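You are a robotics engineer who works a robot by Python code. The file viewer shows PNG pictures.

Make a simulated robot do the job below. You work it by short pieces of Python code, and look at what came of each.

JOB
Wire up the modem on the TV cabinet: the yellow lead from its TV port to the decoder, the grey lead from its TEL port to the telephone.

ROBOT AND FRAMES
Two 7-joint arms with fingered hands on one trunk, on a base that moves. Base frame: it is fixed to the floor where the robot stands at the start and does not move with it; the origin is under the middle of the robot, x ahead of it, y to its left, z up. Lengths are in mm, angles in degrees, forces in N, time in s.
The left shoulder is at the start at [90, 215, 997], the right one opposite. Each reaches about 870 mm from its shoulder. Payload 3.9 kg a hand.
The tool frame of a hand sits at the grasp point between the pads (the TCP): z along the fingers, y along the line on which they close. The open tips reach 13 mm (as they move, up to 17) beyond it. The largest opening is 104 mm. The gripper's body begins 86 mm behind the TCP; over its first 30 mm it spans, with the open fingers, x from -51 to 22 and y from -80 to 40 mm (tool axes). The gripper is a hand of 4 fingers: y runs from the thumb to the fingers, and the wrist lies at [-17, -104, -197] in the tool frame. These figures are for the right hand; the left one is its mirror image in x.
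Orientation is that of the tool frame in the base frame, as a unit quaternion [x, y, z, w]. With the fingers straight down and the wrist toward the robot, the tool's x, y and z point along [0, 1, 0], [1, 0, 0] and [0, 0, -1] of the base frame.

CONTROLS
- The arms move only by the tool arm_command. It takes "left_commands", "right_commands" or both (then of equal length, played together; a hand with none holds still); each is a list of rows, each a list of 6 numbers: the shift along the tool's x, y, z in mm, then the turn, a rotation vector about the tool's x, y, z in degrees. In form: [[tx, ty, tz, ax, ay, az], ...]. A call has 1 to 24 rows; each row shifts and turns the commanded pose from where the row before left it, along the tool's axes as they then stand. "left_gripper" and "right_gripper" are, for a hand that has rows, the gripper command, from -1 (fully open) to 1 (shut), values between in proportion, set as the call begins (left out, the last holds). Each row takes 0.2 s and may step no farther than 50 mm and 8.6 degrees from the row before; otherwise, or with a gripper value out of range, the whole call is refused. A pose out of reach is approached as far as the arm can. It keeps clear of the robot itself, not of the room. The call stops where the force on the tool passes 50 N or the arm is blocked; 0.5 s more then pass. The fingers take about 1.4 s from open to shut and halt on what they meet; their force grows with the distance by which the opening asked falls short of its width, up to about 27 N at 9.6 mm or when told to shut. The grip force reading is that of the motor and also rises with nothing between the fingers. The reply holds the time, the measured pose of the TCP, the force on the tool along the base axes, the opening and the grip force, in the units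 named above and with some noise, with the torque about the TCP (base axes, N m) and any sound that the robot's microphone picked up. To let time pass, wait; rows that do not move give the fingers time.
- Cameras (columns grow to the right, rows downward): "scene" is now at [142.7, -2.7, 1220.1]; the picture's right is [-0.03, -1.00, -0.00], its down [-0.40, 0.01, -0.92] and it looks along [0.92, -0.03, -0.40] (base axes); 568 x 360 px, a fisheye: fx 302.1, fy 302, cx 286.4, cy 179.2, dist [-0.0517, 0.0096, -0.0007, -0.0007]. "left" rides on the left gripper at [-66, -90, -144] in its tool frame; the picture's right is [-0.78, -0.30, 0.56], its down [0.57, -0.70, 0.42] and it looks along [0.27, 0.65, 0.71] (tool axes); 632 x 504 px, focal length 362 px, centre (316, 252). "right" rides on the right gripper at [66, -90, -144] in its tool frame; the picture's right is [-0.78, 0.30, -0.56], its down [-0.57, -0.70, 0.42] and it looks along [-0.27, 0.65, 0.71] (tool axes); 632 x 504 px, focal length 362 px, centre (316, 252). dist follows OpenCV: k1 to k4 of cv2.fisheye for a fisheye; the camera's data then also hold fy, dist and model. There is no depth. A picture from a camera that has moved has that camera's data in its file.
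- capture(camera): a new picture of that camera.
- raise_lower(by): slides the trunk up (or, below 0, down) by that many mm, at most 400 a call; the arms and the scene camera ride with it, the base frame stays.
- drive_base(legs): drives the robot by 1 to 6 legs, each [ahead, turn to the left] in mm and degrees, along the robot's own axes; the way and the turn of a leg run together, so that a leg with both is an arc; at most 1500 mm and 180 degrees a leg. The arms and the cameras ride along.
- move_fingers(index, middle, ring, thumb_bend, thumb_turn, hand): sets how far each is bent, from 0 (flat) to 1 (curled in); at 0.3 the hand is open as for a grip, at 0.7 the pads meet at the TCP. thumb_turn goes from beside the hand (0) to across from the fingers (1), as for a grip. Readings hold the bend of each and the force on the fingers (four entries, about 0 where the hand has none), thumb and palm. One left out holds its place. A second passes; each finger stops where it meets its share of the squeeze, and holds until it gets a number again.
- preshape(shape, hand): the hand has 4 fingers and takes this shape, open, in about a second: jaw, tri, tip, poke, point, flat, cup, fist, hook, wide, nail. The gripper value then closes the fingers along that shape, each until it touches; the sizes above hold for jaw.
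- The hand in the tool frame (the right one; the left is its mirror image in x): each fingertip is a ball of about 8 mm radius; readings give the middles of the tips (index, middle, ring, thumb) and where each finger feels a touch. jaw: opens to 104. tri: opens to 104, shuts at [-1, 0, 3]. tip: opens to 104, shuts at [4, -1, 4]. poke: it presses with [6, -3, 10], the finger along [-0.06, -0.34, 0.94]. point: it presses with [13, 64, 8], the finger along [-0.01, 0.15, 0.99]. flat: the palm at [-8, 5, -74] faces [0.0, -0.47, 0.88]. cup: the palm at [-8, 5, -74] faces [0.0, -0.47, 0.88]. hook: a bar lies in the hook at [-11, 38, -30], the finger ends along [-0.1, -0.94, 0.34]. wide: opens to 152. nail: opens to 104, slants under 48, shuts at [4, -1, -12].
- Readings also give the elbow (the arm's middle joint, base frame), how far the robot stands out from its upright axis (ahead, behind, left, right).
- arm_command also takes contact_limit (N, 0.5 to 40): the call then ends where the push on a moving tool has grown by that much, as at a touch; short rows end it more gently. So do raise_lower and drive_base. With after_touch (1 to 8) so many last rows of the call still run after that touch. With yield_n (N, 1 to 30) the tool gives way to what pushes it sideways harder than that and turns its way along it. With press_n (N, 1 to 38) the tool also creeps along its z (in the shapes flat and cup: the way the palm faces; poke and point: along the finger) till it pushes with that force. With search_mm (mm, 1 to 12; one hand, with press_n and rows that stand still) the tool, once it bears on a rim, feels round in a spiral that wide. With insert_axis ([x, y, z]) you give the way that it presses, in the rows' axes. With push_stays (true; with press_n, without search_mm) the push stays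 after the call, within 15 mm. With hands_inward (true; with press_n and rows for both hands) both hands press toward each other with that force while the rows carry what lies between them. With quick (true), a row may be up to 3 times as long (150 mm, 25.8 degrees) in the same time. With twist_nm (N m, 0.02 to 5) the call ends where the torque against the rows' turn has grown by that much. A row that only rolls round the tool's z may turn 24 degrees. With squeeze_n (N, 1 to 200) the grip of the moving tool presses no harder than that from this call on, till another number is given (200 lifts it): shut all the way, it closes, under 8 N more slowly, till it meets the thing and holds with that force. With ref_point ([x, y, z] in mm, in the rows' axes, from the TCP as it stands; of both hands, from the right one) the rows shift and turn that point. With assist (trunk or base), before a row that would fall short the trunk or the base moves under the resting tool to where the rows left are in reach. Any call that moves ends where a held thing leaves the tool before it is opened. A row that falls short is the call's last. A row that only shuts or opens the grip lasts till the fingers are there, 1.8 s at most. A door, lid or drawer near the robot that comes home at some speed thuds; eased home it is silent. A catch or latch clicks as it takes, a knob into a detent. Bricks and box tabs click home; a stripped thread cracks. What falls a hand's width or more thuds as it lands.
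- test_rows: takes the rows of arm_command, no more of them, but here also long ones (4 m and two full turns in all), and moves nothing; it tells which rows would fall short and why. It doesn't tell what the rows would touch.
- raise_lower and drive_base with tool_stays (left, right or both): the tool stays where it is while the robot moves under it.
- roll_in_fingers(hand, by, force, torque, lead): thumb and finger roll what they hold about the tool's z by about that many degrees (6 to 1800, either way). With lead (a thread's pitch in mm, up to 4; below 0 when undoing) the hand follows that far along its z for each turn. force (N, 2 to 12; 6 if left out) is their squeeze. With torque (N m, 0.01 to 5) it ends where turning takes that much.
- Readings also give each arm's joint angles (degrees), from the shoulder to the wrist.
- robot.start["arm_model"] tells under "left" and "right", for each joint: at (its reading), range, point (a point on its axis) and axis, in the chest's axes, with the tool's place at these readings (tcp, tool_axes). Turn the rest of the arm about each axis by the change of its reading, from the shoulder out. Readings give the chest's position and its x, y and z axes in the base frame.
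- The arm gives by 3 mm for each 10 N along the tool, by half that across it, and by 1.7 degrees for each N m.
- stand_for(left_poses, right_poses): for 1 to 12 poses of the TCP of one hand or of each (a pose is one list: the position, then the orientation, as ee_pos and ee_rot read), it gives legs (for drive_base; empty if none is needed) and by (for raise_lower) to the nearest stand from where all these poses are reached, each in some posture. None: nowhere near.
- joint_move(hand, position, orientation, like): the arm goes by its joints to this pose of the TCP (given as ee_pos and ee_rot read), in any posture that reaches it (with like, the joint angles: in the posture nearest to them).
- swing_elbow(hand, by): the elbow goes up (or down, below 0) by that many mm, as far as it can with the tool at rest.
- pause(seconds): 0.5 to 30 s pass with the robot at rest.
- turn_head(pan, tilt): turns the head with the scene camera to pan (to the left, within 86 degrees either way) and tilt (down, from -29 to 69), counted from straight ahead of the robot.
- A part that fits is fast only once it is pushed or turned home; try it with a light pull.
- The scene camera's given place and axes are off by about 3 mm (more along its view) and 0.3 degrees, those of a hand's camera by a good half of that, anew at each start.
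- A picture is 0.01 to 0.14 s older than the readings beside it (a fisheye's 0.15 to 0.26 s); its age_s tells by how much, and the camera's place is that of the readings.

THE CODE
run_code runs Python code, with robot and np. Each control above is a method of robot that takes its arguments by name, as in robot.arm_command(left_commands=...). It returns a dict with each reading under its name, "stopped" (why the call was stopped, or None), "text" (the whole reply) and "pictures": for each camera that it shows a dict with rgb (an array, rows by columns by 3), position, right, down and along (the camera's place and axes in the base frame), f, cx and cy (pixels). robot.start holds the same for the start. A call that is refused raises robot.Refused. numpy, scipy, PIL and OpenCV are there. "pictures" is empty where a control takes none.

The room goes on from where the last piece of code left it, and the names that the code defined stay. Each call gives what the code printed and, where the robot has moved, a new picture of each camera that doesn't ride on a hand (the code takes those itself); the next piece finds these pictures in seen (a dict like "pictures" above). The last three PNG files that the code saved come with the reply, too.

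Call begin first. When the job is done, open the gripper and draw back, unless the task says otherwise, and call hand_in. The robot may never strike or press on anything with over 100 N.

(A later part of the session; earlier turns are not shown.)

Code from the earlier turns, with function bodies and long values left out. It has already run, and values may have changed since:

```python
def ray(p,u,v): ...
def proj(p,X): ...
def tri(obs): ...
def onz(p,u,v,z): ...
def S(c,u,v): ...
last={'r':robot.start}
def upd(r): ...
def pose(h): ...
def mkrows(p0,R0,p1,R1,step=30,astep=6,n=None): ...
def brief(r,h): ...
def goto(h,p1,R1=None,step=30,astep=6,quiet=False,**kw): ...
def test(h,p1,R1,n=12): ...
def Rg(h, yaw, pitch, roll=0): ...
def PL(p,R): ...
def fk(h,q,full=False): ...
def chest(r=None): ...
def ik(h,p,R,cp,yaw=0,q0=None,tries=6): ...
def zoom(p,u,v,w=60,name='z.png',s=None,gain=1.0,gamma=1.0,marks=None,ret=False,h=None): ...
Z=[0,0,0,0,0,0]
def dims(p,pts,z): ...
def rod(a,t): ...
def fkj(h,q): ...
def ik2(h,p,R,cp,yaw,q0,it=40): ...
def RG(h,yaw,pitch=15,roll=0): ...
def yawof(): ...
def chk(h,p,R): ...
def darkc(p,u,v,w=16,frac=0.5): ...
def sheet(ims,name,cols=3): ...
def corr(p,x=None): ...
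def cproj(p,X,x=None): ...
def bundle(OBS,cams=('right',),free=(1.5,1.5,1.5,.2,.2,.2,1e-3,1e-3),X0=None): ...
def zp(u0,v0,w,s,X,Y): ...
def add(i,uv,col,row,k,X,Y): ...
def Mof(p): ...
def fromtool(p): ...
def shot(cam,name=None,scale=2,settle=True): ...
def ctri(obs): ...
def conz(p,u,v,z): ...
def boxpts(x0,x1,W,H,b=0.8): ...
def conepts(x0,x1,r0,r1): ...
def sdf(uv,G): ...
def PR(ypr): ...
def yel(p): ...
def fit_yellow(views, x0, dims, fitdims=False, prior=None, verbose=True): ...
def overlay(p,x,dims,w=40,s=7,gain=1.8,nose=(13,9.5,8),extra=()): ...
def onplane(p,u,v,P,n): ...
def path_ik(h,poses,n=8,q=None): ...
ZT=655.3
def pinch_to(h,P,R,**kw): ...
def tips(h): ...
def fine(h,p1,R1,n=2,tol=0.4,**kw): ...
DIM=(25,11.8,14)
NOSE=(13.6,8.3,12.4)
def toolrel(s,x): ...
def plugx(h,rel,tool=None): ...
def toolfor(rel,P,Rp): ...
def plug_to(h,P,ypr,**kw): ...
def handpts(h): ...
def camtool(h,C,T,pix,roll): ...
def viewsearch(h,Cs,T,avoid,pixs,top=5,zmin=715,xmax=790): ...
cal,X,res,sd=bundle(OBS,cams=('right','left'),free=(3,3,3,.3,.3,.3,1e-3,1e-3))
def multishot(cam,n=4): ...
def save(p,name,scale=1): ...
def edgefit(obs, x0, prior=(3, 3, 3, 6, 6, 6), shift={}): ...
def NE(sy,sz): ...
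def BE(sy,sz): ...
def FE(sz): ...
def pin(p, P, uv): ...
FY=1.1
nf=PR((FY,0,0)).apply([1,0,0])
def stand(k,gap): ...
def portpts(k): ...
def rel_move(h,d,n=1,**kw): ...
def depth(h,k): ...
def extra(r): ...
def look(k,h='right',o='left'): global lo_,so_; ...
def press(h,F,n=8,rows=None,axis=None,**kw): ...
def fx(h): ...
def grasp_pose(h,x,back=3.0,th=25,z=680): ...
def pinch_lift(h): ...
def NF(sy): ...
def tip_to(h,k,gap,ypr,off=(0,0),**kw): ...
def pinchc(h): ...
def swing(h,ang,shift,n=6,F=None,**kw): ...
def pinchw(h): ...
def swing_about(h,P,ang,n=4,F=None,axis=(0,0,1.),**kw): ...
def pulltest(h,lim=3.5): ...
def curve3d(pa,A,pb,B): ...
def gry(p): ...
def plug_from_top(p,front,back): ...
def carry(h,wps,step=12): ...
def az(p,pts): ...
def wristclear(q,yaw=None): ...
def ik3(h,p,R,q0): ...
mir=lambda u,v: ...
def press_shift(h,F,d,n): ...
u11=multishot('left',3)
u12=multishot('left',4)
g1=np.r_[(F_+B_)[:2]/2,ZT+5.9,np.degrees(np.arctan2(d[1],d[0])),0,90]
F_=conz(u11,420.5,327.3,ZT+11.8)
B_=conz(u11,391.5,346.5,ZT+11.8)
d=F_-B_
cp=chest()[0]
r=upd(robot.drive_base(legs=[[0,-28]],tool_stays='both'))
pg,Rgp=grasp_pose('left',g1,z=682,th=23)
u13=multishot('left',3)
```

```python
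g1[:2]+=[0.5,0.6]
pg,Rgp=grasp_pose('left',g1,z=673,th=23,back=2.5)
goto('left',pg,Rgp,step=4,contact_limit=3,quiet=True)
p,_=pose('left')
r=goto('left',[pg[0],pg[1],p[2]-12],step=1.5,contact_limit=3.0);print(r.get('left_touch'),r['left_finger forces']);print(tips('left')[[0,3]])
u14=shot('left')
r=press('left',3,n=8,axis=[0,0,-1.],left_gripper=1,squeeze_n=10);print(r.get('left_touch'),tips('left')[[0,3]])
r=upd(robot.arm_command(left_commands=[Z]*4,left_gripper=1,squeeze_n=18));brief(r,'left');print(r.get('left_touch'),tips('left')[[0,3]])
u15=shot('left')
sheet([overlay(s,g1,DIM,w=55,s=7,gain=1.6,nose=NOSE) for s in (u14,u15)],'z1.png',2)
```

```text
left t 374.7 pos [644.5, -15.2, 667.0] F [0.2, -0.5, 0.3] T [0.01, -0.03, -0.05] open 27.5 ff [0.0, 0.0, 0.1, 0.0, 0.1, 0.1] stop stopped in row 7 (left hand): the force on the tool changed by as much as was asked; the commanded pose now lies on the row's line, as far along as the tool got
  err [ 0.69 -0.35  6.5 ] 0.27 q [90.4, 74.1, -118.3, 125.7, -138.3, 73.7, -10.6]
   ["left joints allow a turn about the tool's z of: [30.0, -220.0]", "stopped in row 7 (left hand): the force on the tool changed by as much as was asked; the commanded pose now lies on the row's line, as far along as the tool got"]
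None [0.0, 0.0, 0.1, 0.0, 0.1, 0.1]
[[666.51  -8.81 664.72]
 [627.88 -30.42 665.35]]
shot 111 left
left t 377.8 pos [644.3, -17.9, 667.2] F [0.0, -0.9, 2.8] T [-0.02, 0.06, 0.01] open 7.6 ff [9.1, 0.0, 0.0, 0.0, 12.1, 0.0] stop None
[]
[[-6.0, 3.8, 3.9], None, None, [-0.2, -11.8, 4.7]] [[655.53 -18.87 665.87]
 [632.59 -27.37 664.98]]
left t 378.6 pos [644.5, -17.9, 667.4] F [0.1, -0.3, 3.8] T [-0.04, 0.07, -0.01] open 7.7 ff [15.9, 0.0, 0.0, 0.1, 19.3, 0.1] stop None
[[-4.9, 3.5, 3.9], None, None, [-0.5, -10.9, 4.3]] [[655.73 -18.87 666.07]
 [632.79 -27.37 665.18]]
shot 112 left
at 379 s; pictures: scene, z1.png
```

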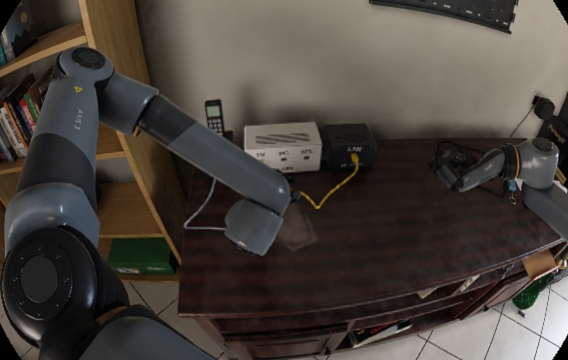

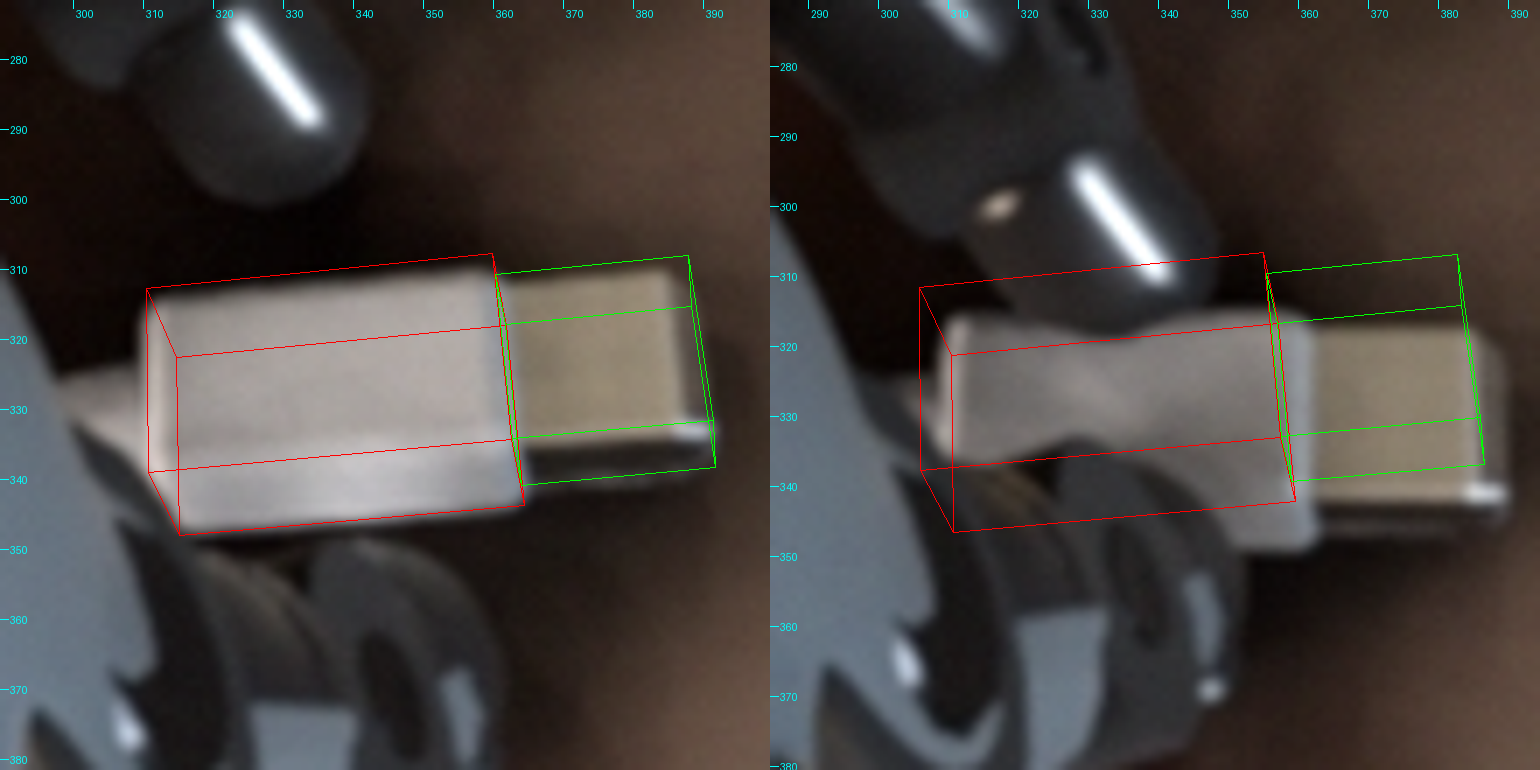

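```python
F_=conz(u15,362,329,ZT+11.8);B_=conz(u15,309.5,328,ZT+11.8);d=F_-B_
xg=np.r_[(F_+B_)[:2]/2,ZT+5.9,np.degrees(np.arctan2(d[1],d[0])),0,90];print(xg);rel=toolrel(u15,xg);print(rel[0])
r=rel_move('left',[0,0,25],4);extra(r);print(r.get('left_touch'),r['left_fingertips'])
u16=multishot('left',3);brief(last['r'],'left')
overlay(u16,plugx('left',rel),DIM,w=55,s=8,gain=1.6,nose=NOSE).save('z1.png')
```

```text
[644.59 -25.38 661.2  -72.87   0.    90.  ]
[-2.7  -4.49  8.18]
left t 380.2 pos [643.4, -14.8, 690.3] F [-0.2, 1.2, -0.5] T [0.02, 0.01, -0.01] open 8.7 ff [8.6, 0.0, 0.0, 0.0, 8.6, 0.1] stop None
[]
[[-5.3, 4.7, 4.2], None, None, [-2.8, -9.8, 3.4]] [[-7.3, 8.5, 3.5], [10.6, -1.8, -57.4], [29.6, -5.6, -64.7], [-1.2, -15.2, 2.8]]
shot 113 left
left t 380.7 pos [644.9, -14.8, 692.0] F [0.4, -0.2, 0.0] T [-0.03, -0.01, 0.0] open 8.7 ff [8.6, 0.1, 0.0, 0.0, 8.6, 0.0] stop None
at 381 s; pictures: scene, z1.png
```

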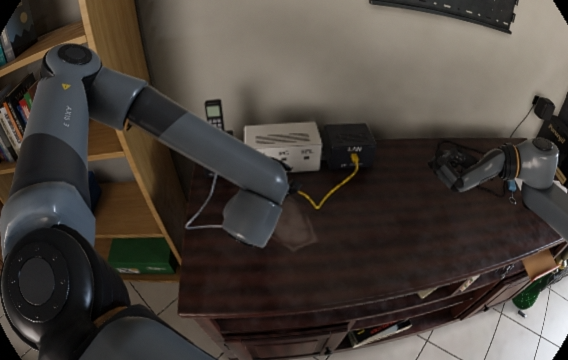

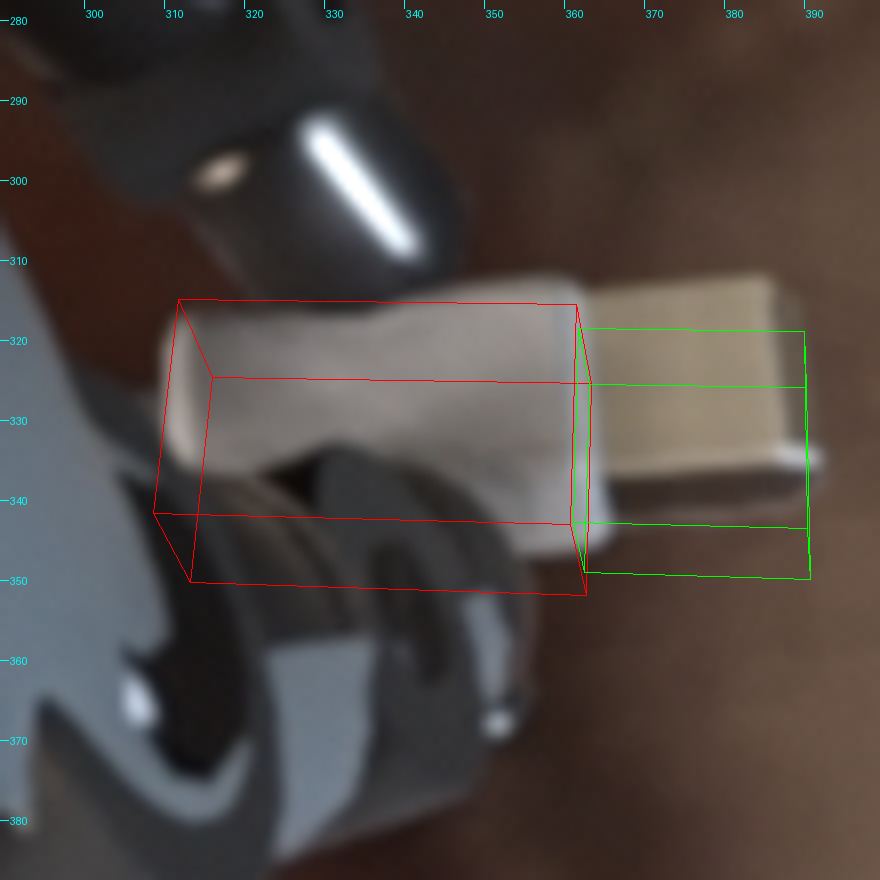

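```python
x=plugx('left',rel);x[3]+=6;x[:2]+=[0.8,0.4];rel=toolrel(u16,x)
r=upd(robot.arm_command(left_commands=[Z]*3,left_gripper=1,squeeze_n=24));brief(r,'left')
carry('left',[((670,-60,735),(-45,0,90)),((720,-120,740),(-15,0,90)),((762,-142,722),(1,0,90))])
u17=multishot('left',4);save(u17,'v0.png',1.5)
p,R=pose('left');HP,rad=handpts('left')
av=[(w_+np.array([dx,0,-12.]),max(r_,10)) for w_,r_ in zip(p+R.apply(HP),rad) for dx in (0,55)]
o=viewsearch('right',[(680,-340,790),(700,-360,780),(660,-320,770),(680,-380,820)],(800,-142,707),av,[(152,150),(230,90),(112,250),(300,80)],top=8,zmin=715)
```

```text
left t 381.4 pos [645.0, -14.9, 692.0] F [-0.1, 0.2, -0.6] T [0.02, 0.0, -0.02] open 8.8 ff [10.3, 0.0, 0.0, 0.0, 10.3, 0.0] stop None
left t 383.0 pos [665.7, -55.1, 741.6] F [1.1, -0.4, -0.4] T [0.02, -0.04, 0.01] open 8.8 ff [10.3, 0.1, 0.0, 0.1, 10.3, 0.1] stop None
shot 114 scene
left t 384.9 pos [714.6, -115.5, 744.1] F [0.2, 0.6, -0.2] T [0.01, 0.0, 0.0] open 6.3 ff [10.5, 0.0, 0.1, 0.0, 10.5, 0.1] stop None
shot 115 scene
left t 386.4 pos [754.7, -140.5, 727.2] F [-0.3, 0.1, -0.7] T [0.01, -0.01, -0.01] open 7.1 ff [12.9, 0.0, 0.0, 0.0, 12.8, 0.1] stop None
shot 116 scene
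shot 117 left
at 387 s; pictures: scene, z2.png, v0.png
```

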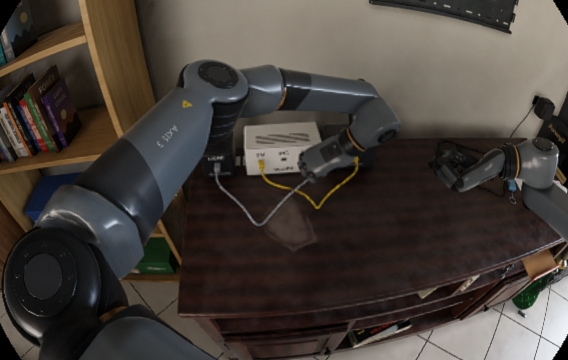

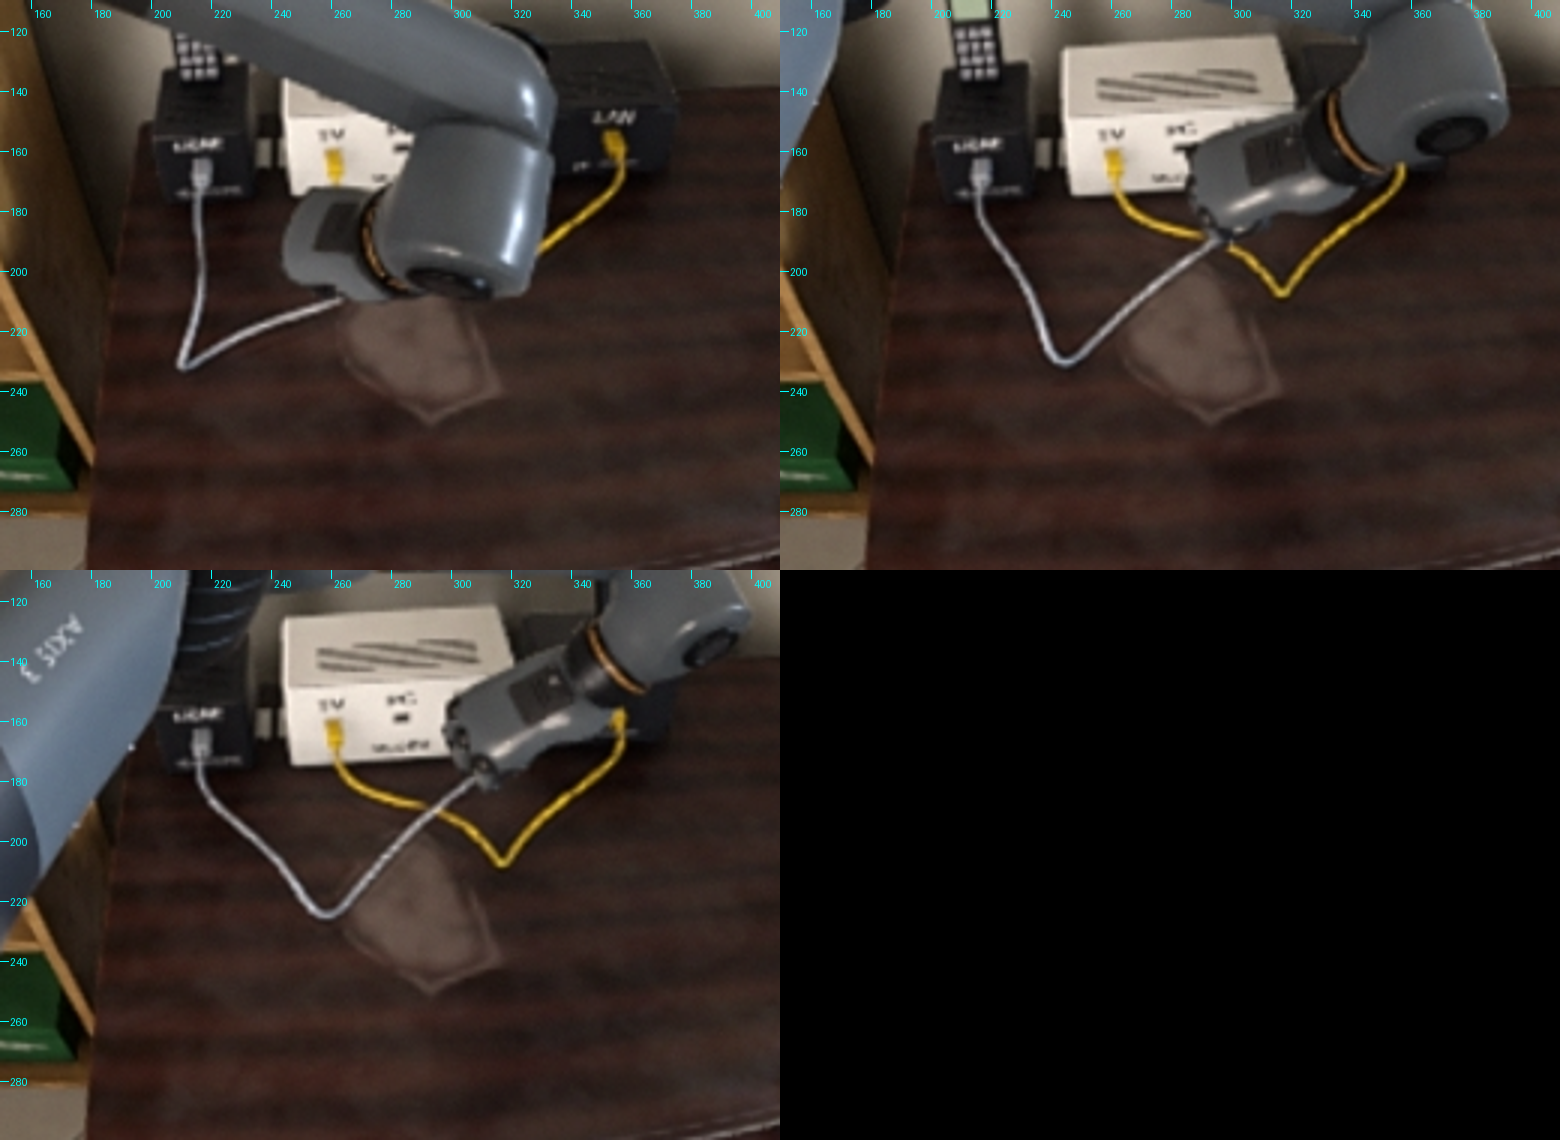

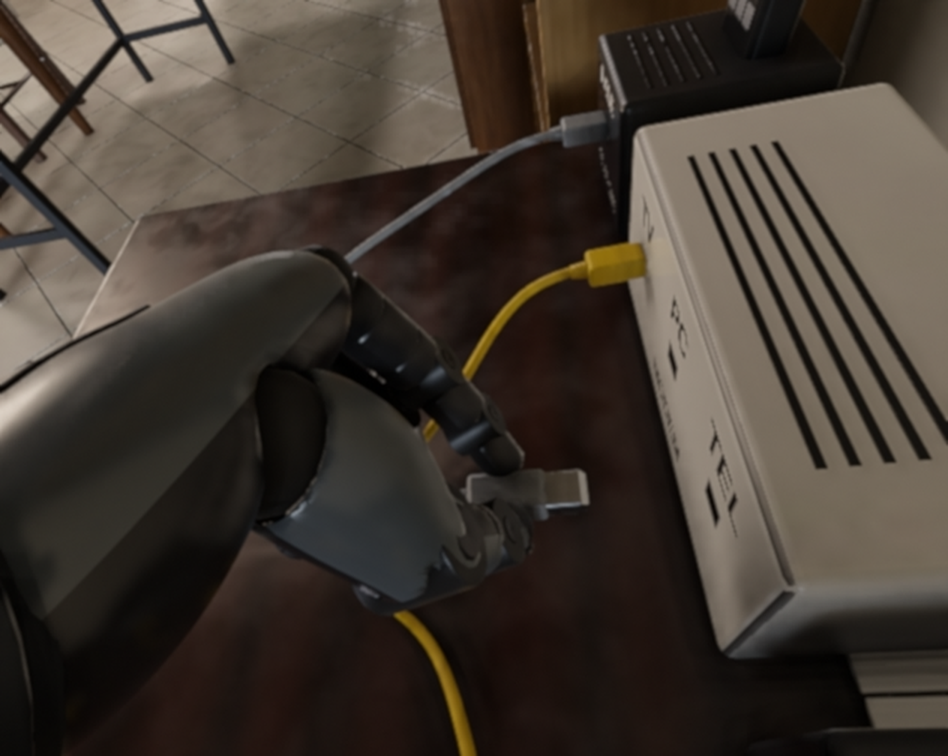

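```python
o=viewsearch('right',[(690,-430,760),(660,-400,740),(640,-380,770),(720,-450,790),(600,-330,750)],(800,-142,707),av,[(152,150),(230,90),(112,250),(80,120)],top=10,zmin=700,xmax=810)
```

```text
50 (640, -380, 770) (80, 120) 160 [ 626. -200.  791.] [ 54.  32. -78.  64. -13.  65. -96.] 28 elbow [ 216. -439.  886.] wrist [ 546. -408.  784.]
at 387 s; pictures: none, as the robot has not moved
```

```python
pR,RR=camtool('right',np.array([635,-390,775.]),(800,-142,707),(85,125),160);print(pR)
for P in [(570,-290,860),pR]:
    t=test('right',P,RR)
    if 'every row is in reach' not in t: print(t);break
    goto('right',P,RR,step=20)
tip_to('left','TEL',28,(FY,0,90),step=6,contact_limit=4,quiet=True);depth('left','TEL')
w6=multishot('right',4);u17=multishot('left',5);save(w6,'v1.png',1.5)
xp=plugx('left',rel);print(xp)
c=cproj(w6,xp[:3]+[5,0,0])
sheet([zoom(w6,*c,36,s=11,gain=1.8,gamma=0.8,ret=True),zoom(u17,360,326,36,s=11,gain=2.0,gamma=0.8,ret=True)],'z1.png',2)
sheet([zoom(p_,*cproj(p_,X['TEL']),24,s=12,gain=1.3,ret=True,marks=[cproj(p_,X['TEL'])]) for p_ in (w6,u17)],'z2.png',2)
```

```text
[ 621.9  -209.25  793.73]
right t 388.7 pos [569.4, -289.4, 860.0] F [0.5, 0.0, -0.2] T [0.01, -0.02, -0.01] open 0.2 ff [0.1, 0.0, 0.0, 0.0, 0.0, 0.0] stop None
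  err [-0.6  0.6  0. ] 0.37 q [54.1, 51.2, -73.3, 76.8, -12.4, 70.8, -91.0]
   ["right joints allow a turn about the tool's z of: [60.0, -100.0]"]
right t 390.3 pos [624.4, -210.8, 794.5] F [0.3, -0.2, 0.1] T [-0.01, -0.01, 0.02] open 0.2 ff [0.0, 0.0, 0.0, 0.0, 0.1, 0.1] stop None
  err [ 2.5  -1.55  0.77] 0.5 q [54.6, 34.4, -77.8, 64.9, -13.1, 64.6, -95.5]
   ["right joints allow a turn about the tool's z of: [40.0, -90.0]"]
nose depth -27.9  side 0.1  up 0.0 [ 1.2  0.1 90.3] [-6.5, 9.4, 3.5] [0.1, -14.8, 1.8]
shot 118 right
shot 119 left
[ 775.27 -143.62  706.87    1.02    0.16   90.22]
at 393 s; pictures: scene, v1.png, z1.png, z2.png
```

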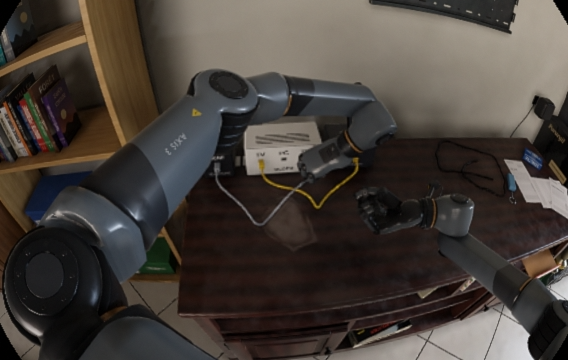

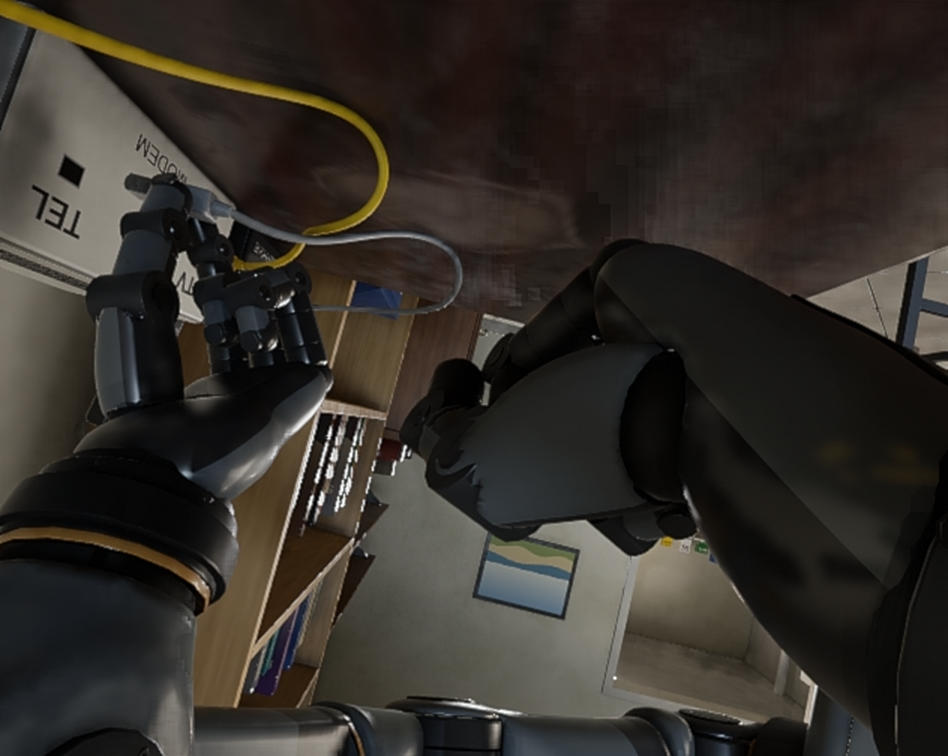

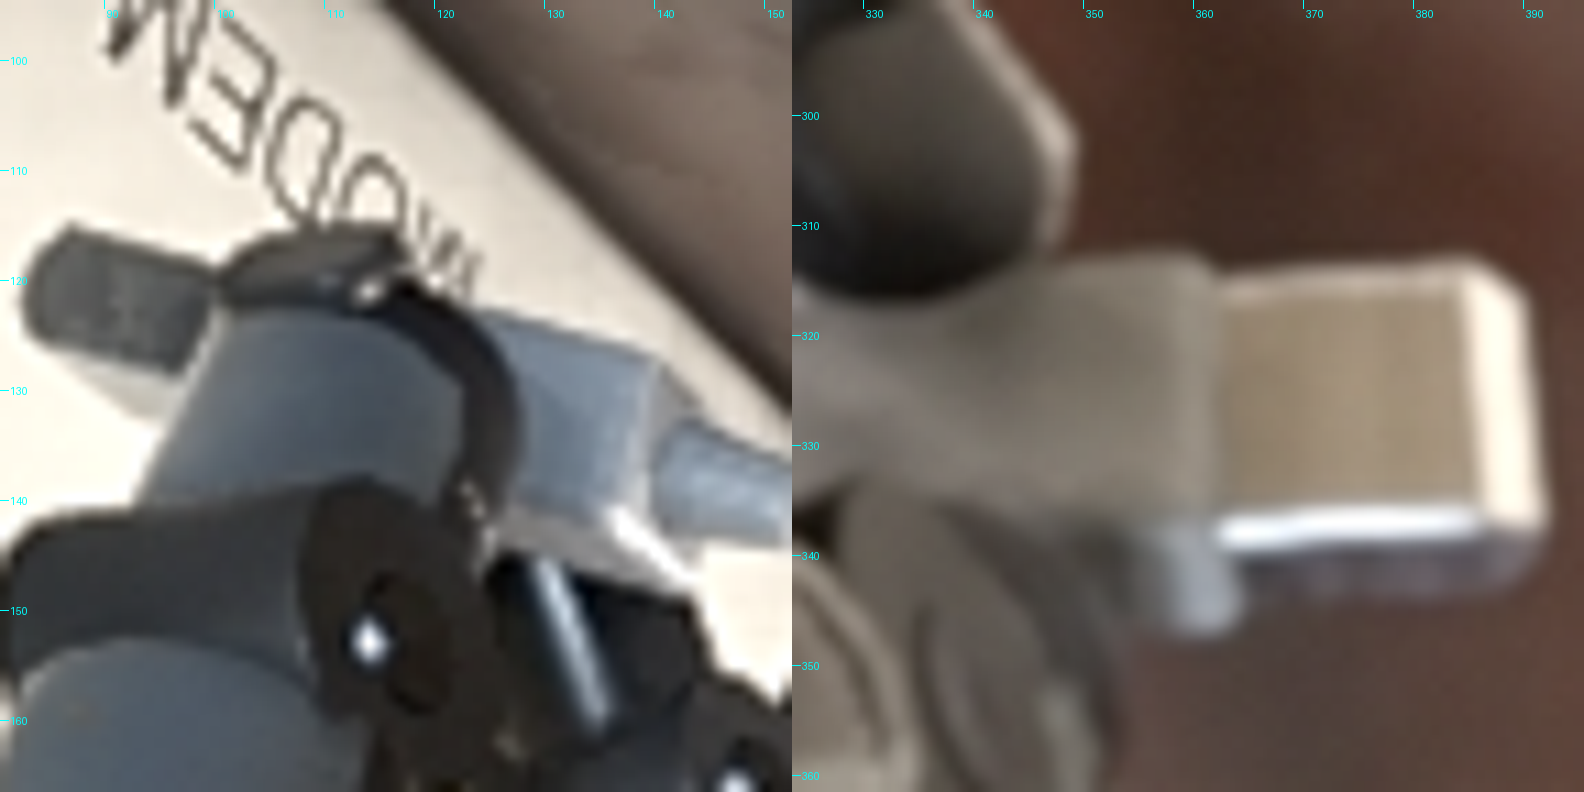

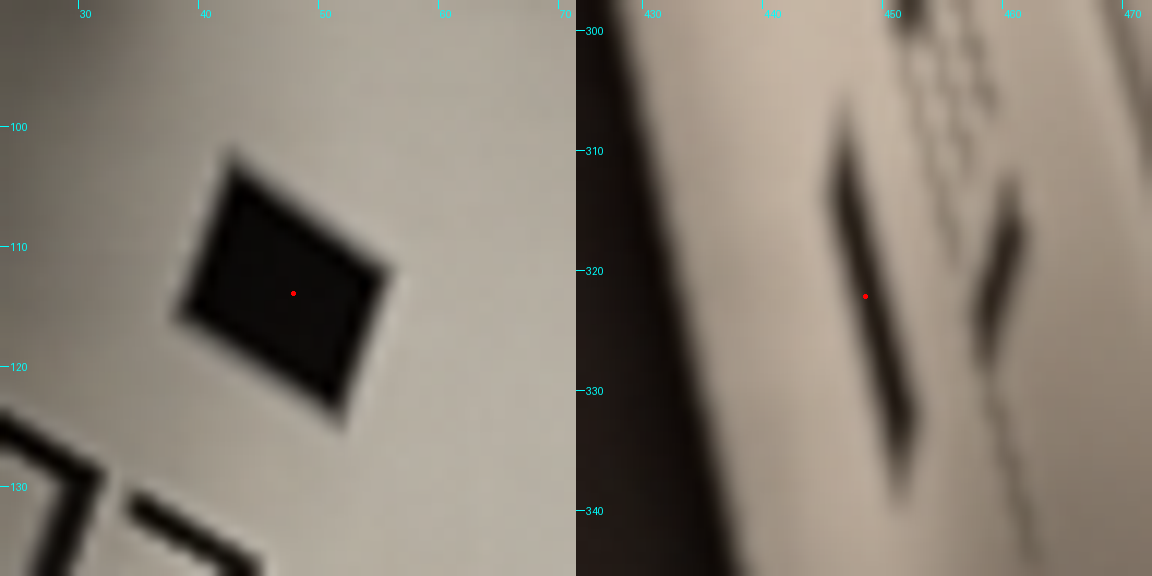

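```python
uvw=(47.1,113.6);uvu=(449.1,322.5)
Xt,e=ctri([(w6,*uvw),(u17,*uvu)]);print(Xt,e,X['TEL']);X['TEL']=Xt
sh={w6['id']:pin(w6,Xt,uvw),u17['id']:pin(u17,Xt,uvu)}
FT=((12.4,5.5,-6),(12.4,5.5,6));RE=((-12.4,-5,6.8),(-12.4,5,6.8))
ob=[(u17,NE(1,-1),[(364,314.8),(384,313.3)]),(u17,NE(1,1),[(364,338),(385,336.8)]),(u17,NE(-1,1),[(366,344),(386,343.3)]),(u17,BE(1,-1),[(346,313.3),(358,312.5)]),(u17,FT,[(361.3,320),(362,333)]),(u17,NF(1),[(384.5,317),(386,334)]),
(w6,NE(-1,1),[(88,115),(99,118)]),(w6,NE(1,1),[(86,125.7),(96,128.6)]),(w6,BE(-1,1),[(125,122.7),(139,126.5)]),(w6,BE(1,1),[(127,140.5),(136,143)]),(w6,RE,[(139.7,130),(138,138)]),(w6,BE(1,-1),[(128,145.3),(142,149)])]
xf=edgefit(ob,xp,prior=(4,4,4,10,10,10),shift=sh)
sheet([overlay(p_,xf,DIM,w=45,s=8,gain=1.8,nose=NOSE) for p_ in (w6,u17)],'z1.png',2)
rel=toolrel(u17,xf);print(rel[0])
p,R=toolfor(rel,stand('TEL',-24),PR((FY,0,90)));print(test('left',p,R),chk('left',p,R))
```

```text
[ 829.49 -142.78  707.12] [0.12 0.12] [ 829.22 -142.51  707.1 ]
edgefit [ 775.59 -143.02  707.17   -1.51    1.37   89.02] res px [-0.1  0.7 -0.4  0.3 -0.1  0.1 -0.7 -0.4  0.1  0.3  0.2  0.4  0.2  0.
 -0.1 -0.2 -0.1 -0.4  0.5  0.4  0.2  1.1  0.2 -0.1] sd [0.1  0.15 0.12 0.48 0.43 0.87]
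[-3.51 -3.18  8.13]
every row is in reach
left fingertips at the last pose, as now bent (base frame): [[823.0, -130.0, 712.0], [788.0, -154.0, 761.0], [770.0, -164.0, 760.0], [826.0, -155.0, 712.0]] (np.float64(0.0), array([  82.9 ,   20.4 , -100.35,   18.67,  -98.09,  100.86,  -14.13]), 14)
at 393 s; pictures: scene, z1.png
```

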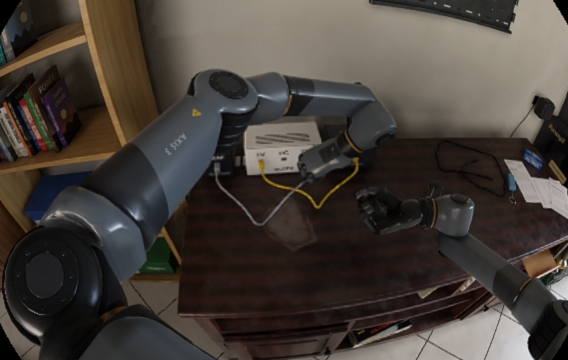

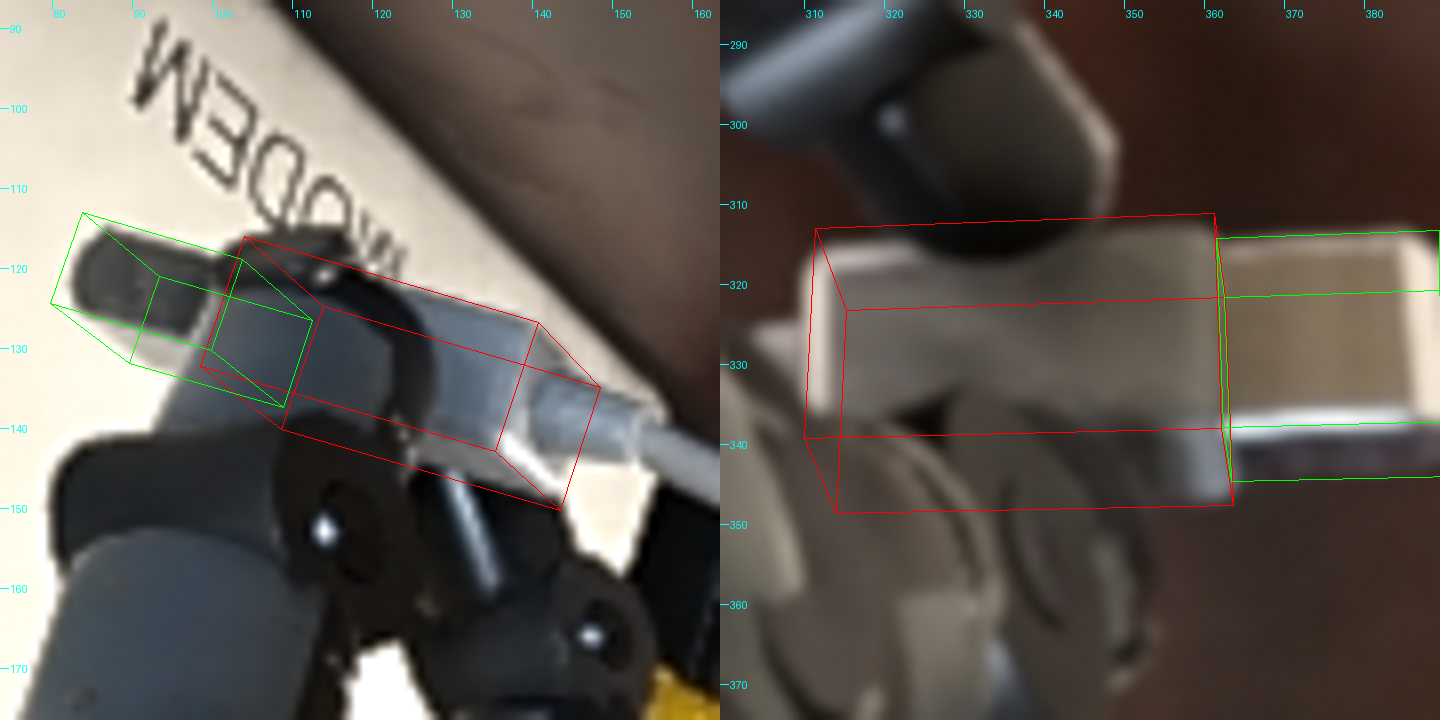

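```python
r=upd(robot.drive_base(legs=[[0,-6]],tool_stays='both'));brief(r,'left');extra(r);print(yawof(),r['left_joint angles'],r['right_joint angles'])
print(chk('left',p,R))
tip_to('left','TEL',14,(FY,0,90),step=6,contact_limit=4,quiet=True);depth('left','TEL')
tip_to('left','TEL',4.5,(FY,0,90),step=3,contact_limit=3,quiet=True);depth('left','TEL')
w7=multishot('right',3);u18=multishot('left',3);xp=plugx('left',rel);depth('left','TEL')
sheet([overlay(p_,xp,DIM,w=50,s=8,gain=1.5,nose=NOSE,extra=portpts('TEL')) for p_ in (w7,u18)],'z1.png',2)
zoom(w7,58,118,26,s=16,gain=1.5,name='z2.png')
```

```text
left t 394.8 pos [766.6, -142.3, 713.6] F [-0.4, 0.1, 1.0] T [0.0, 0.03, -0.01] open 8.7 ff [10.8, 0.0, 0.1, 0.1, 10.8, 0.1] stop None
[]
-38.84593745094253 [83.6, 44.0, -100.1, 56.6, -94.4, 101.2, 3.2] [58.6, 24.1, -80.1, 55.3, -13.3, 68.9, -95.0]
(np.float64(0.0), array([  84.26,   35.68, -107.26,   36.51,  -90.15,   98.97,   -6.07]), 16)
nose depth -13.8  side 0.6  up 0.1 [ 0.7  0.2 90. ] [-6.5, 9.4, 3.5] [0.1, -14.8, 1.8]
nose depth -3.9  side 0.8  up -0.3 [ 1.3 -0.3 89.9] [-6.5, 9.4, 3.5] [0.1, -14.8, 1.8]
shot 120 right
shot 121 left
nose depth -4.0  side 0.7  up -0.5 [ 1.3 -0.3 89.9] [-6.5, 9.4, 3.5] [0.1, -14.8, 1.8]
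at 398 s; pictures: scene, z1.png, z2.png
```

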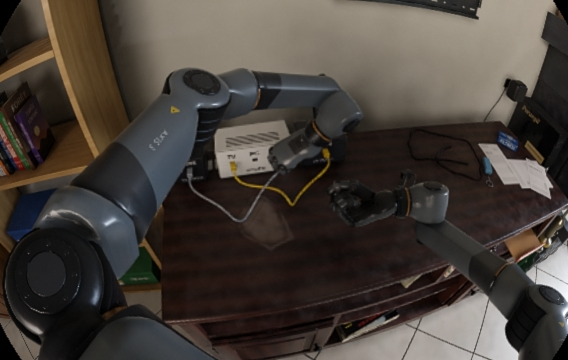

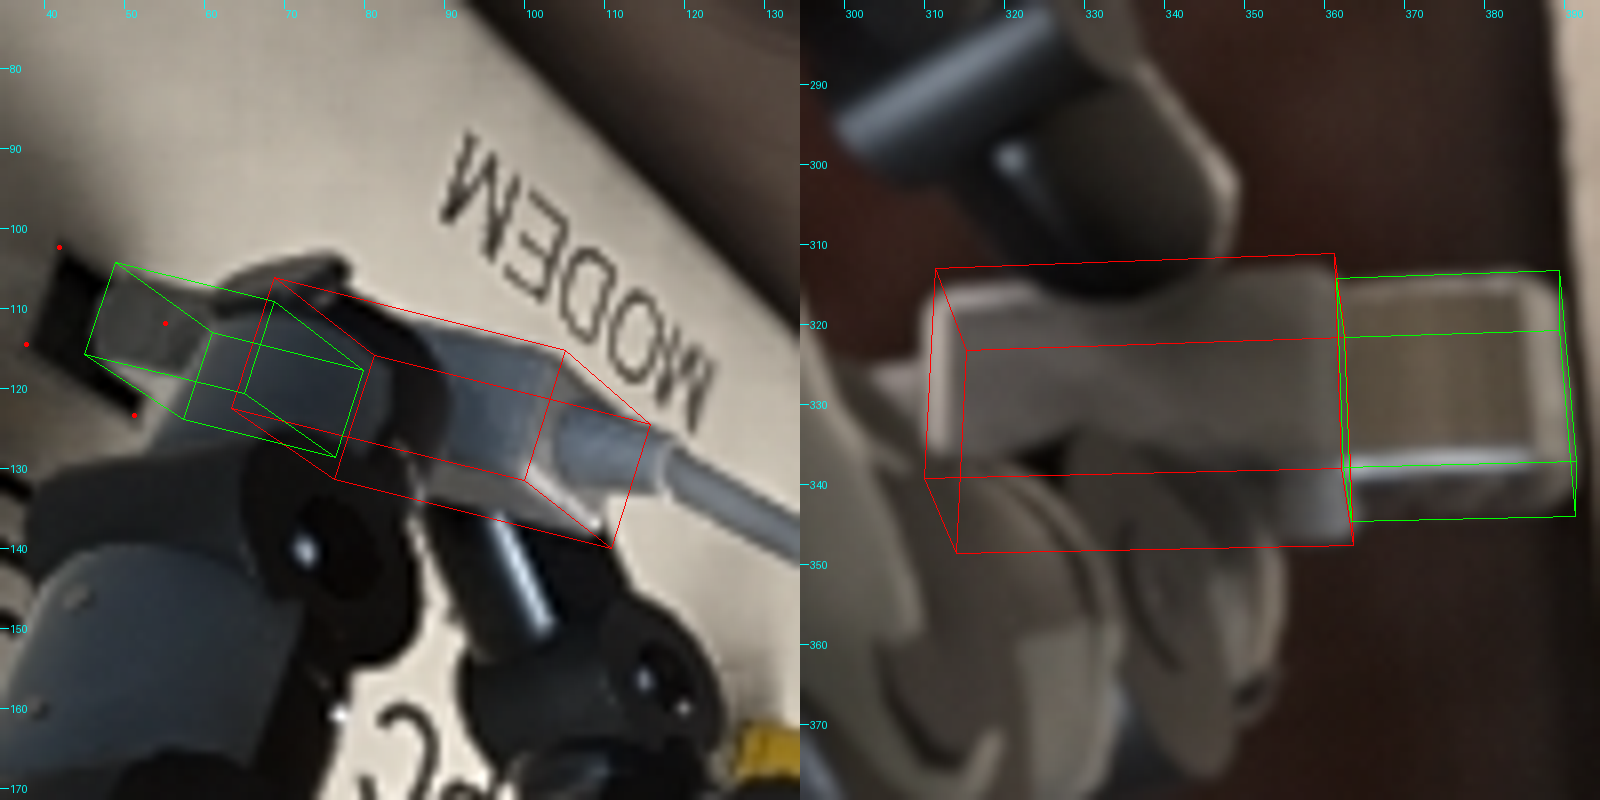

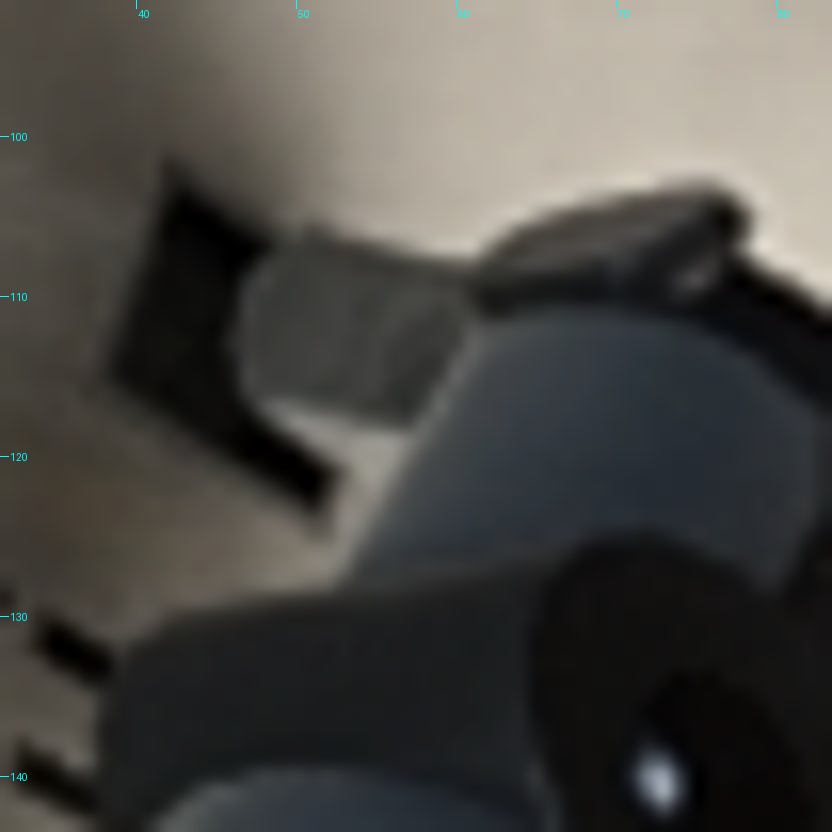

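```python
r=rel_move('left',nf*1.5+[0,-0.5,0.5],1);depth('left','TEL')
r=rel_move('left',nf*10,8,contact_limit=3.5);depth('left','TEL');extra(r)
w7=multishot('right',3);u18=multishot('left',2);xp=plugx('left',rel);depth('left','TEL');brief(last['r'],'left')
xi=np.r_[X['TEL']-nf*(12.5+8),FY,0,90]
sheet([overlay(p_,xi,DIM,w=50,s=8,gain=1.5,nose=NOSE,extra=portpts('TEL')) for p_ in (w7,u18)],'z1.png',2)
```

```text
left t 398.7 pos [794.2, -143.7, 713.6] F [0.0, -0.1, 0.1] T [-0.01, -0.01, -0.01] open 8.7 ff [10.9, 0.0, 0.1, 0.0, 10.9, 0.0] stop None
nose depth -1.8  side -1.1  up 0.8 [ 1.3 -0.2 89.9] [-6.5, 9.4, 3.5] [0.1, -14.8, 1.8]
left t 400.8 pos [801.1, -143.3, 712.8] F [-0.5, 1.2, -0.6] T [0.03, 0.01, 0.06] open 5.3 ff [21.3, 0.1, 0.1, 0.0, 19.4, 0.0] stop stopped in row 8 (left hand): the force on the tool changed by as much as was asked; the commanded pose now lies on the row's line, as far along as the tool got
nose depth 5.1  side -0.8  up 0.1 [ 1.3 -0.3 89.7] [-7.3, 7.9, 4.2] [2.2, -13.8, 2.1]
["stopped in row 8 (left hand): the force on the tool changed by as much as was asked; the commanded pose now lies on the row's line, as far along as the tool got"]
shot 122 right
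shot 123 left
nose depth 5.1  side -0.2  up 0.1 [ 1.4 -0.3 89.8] [-6.7, 9.8, 3.8] [1.1, -13.9, 2.0]
left t 401.8 pos [801.1, -142.7, 712.8] F [-1.1, 1.6, 0.1] T [0.0, 0.0, 0.04] open 4.9 ff [23.9, 0.0, 0.1, 0.0, 21.5, 0.0] stop None
at 402 s; pictures: scene, z1.png
```

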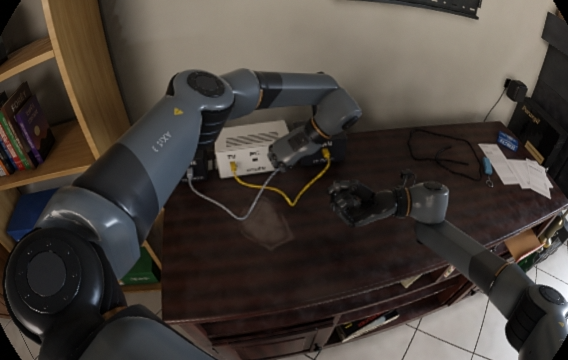

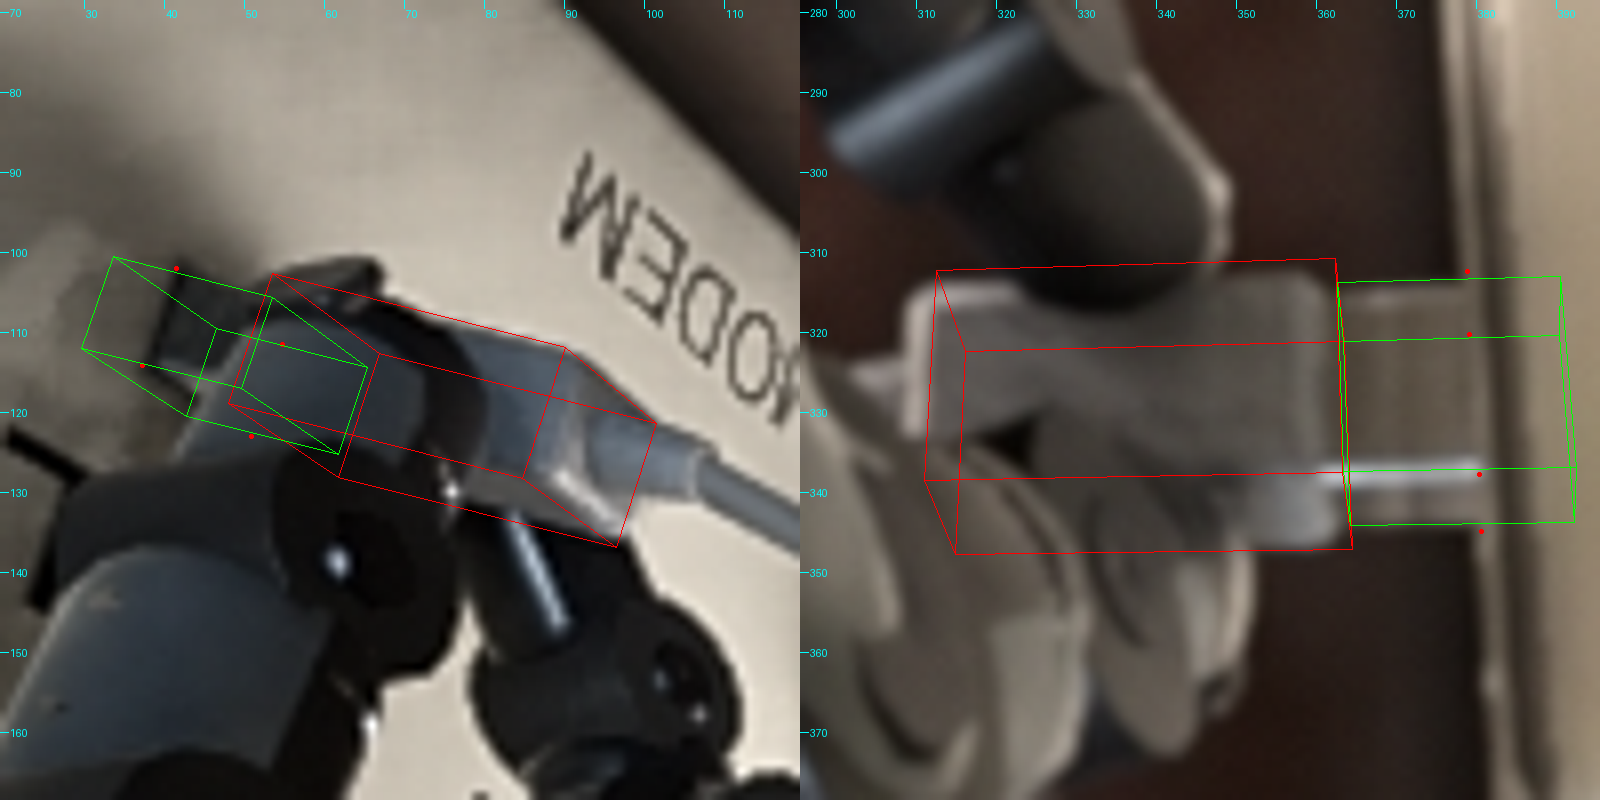

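```python
r=press_shift('left',20,[0,-3,-0.5],8);print(tips('left')[[0,3]],r['left_fingertips'][3],r.get('left_touch'))
w7=multishot('right',3);u18=multishot('left',2);brief(last['r'],'left')
xi=np.r_[X['TEL']-nf*(12.5),FY,0,90]
sheet([overlay(p_,xi,DIM,w=45,s=8,gain=1.5,nose=NOSE,extra=portpts('TEL')) for p_ in (w7,u18)],'z1.png',2)
```

```text
left t 403.7 pos [812.6, -144.0, 713.4] F [-12.7, 6.1, 2.0] T [0.04, 0.02, 0.08] open 5.4 ff [27.6, 0.0, 0.0, 0.1, 21.9, 0.0] stop None
['heard: snap']
[[ 817.65 -131.48  711.21]
 [ 815.94 -155.37  711.39]] [2.1, -11.7, 1.8] [[-6.1, 6.7, 4.3], None, None, [0.1, -7.8, 2.5]]
shot 124 right
shot 125 left
left t 404.8 pos [812.5, -144.2, 713.4] F [-13.2, 6.0, 2.1] T [0.02, 0.0, 0.09] open 5.4 ff [28.4, 0.1, 0.0, 0.1, 22.3, 0.0] stop None
at 405 s; pictures: scene, z1.png
```

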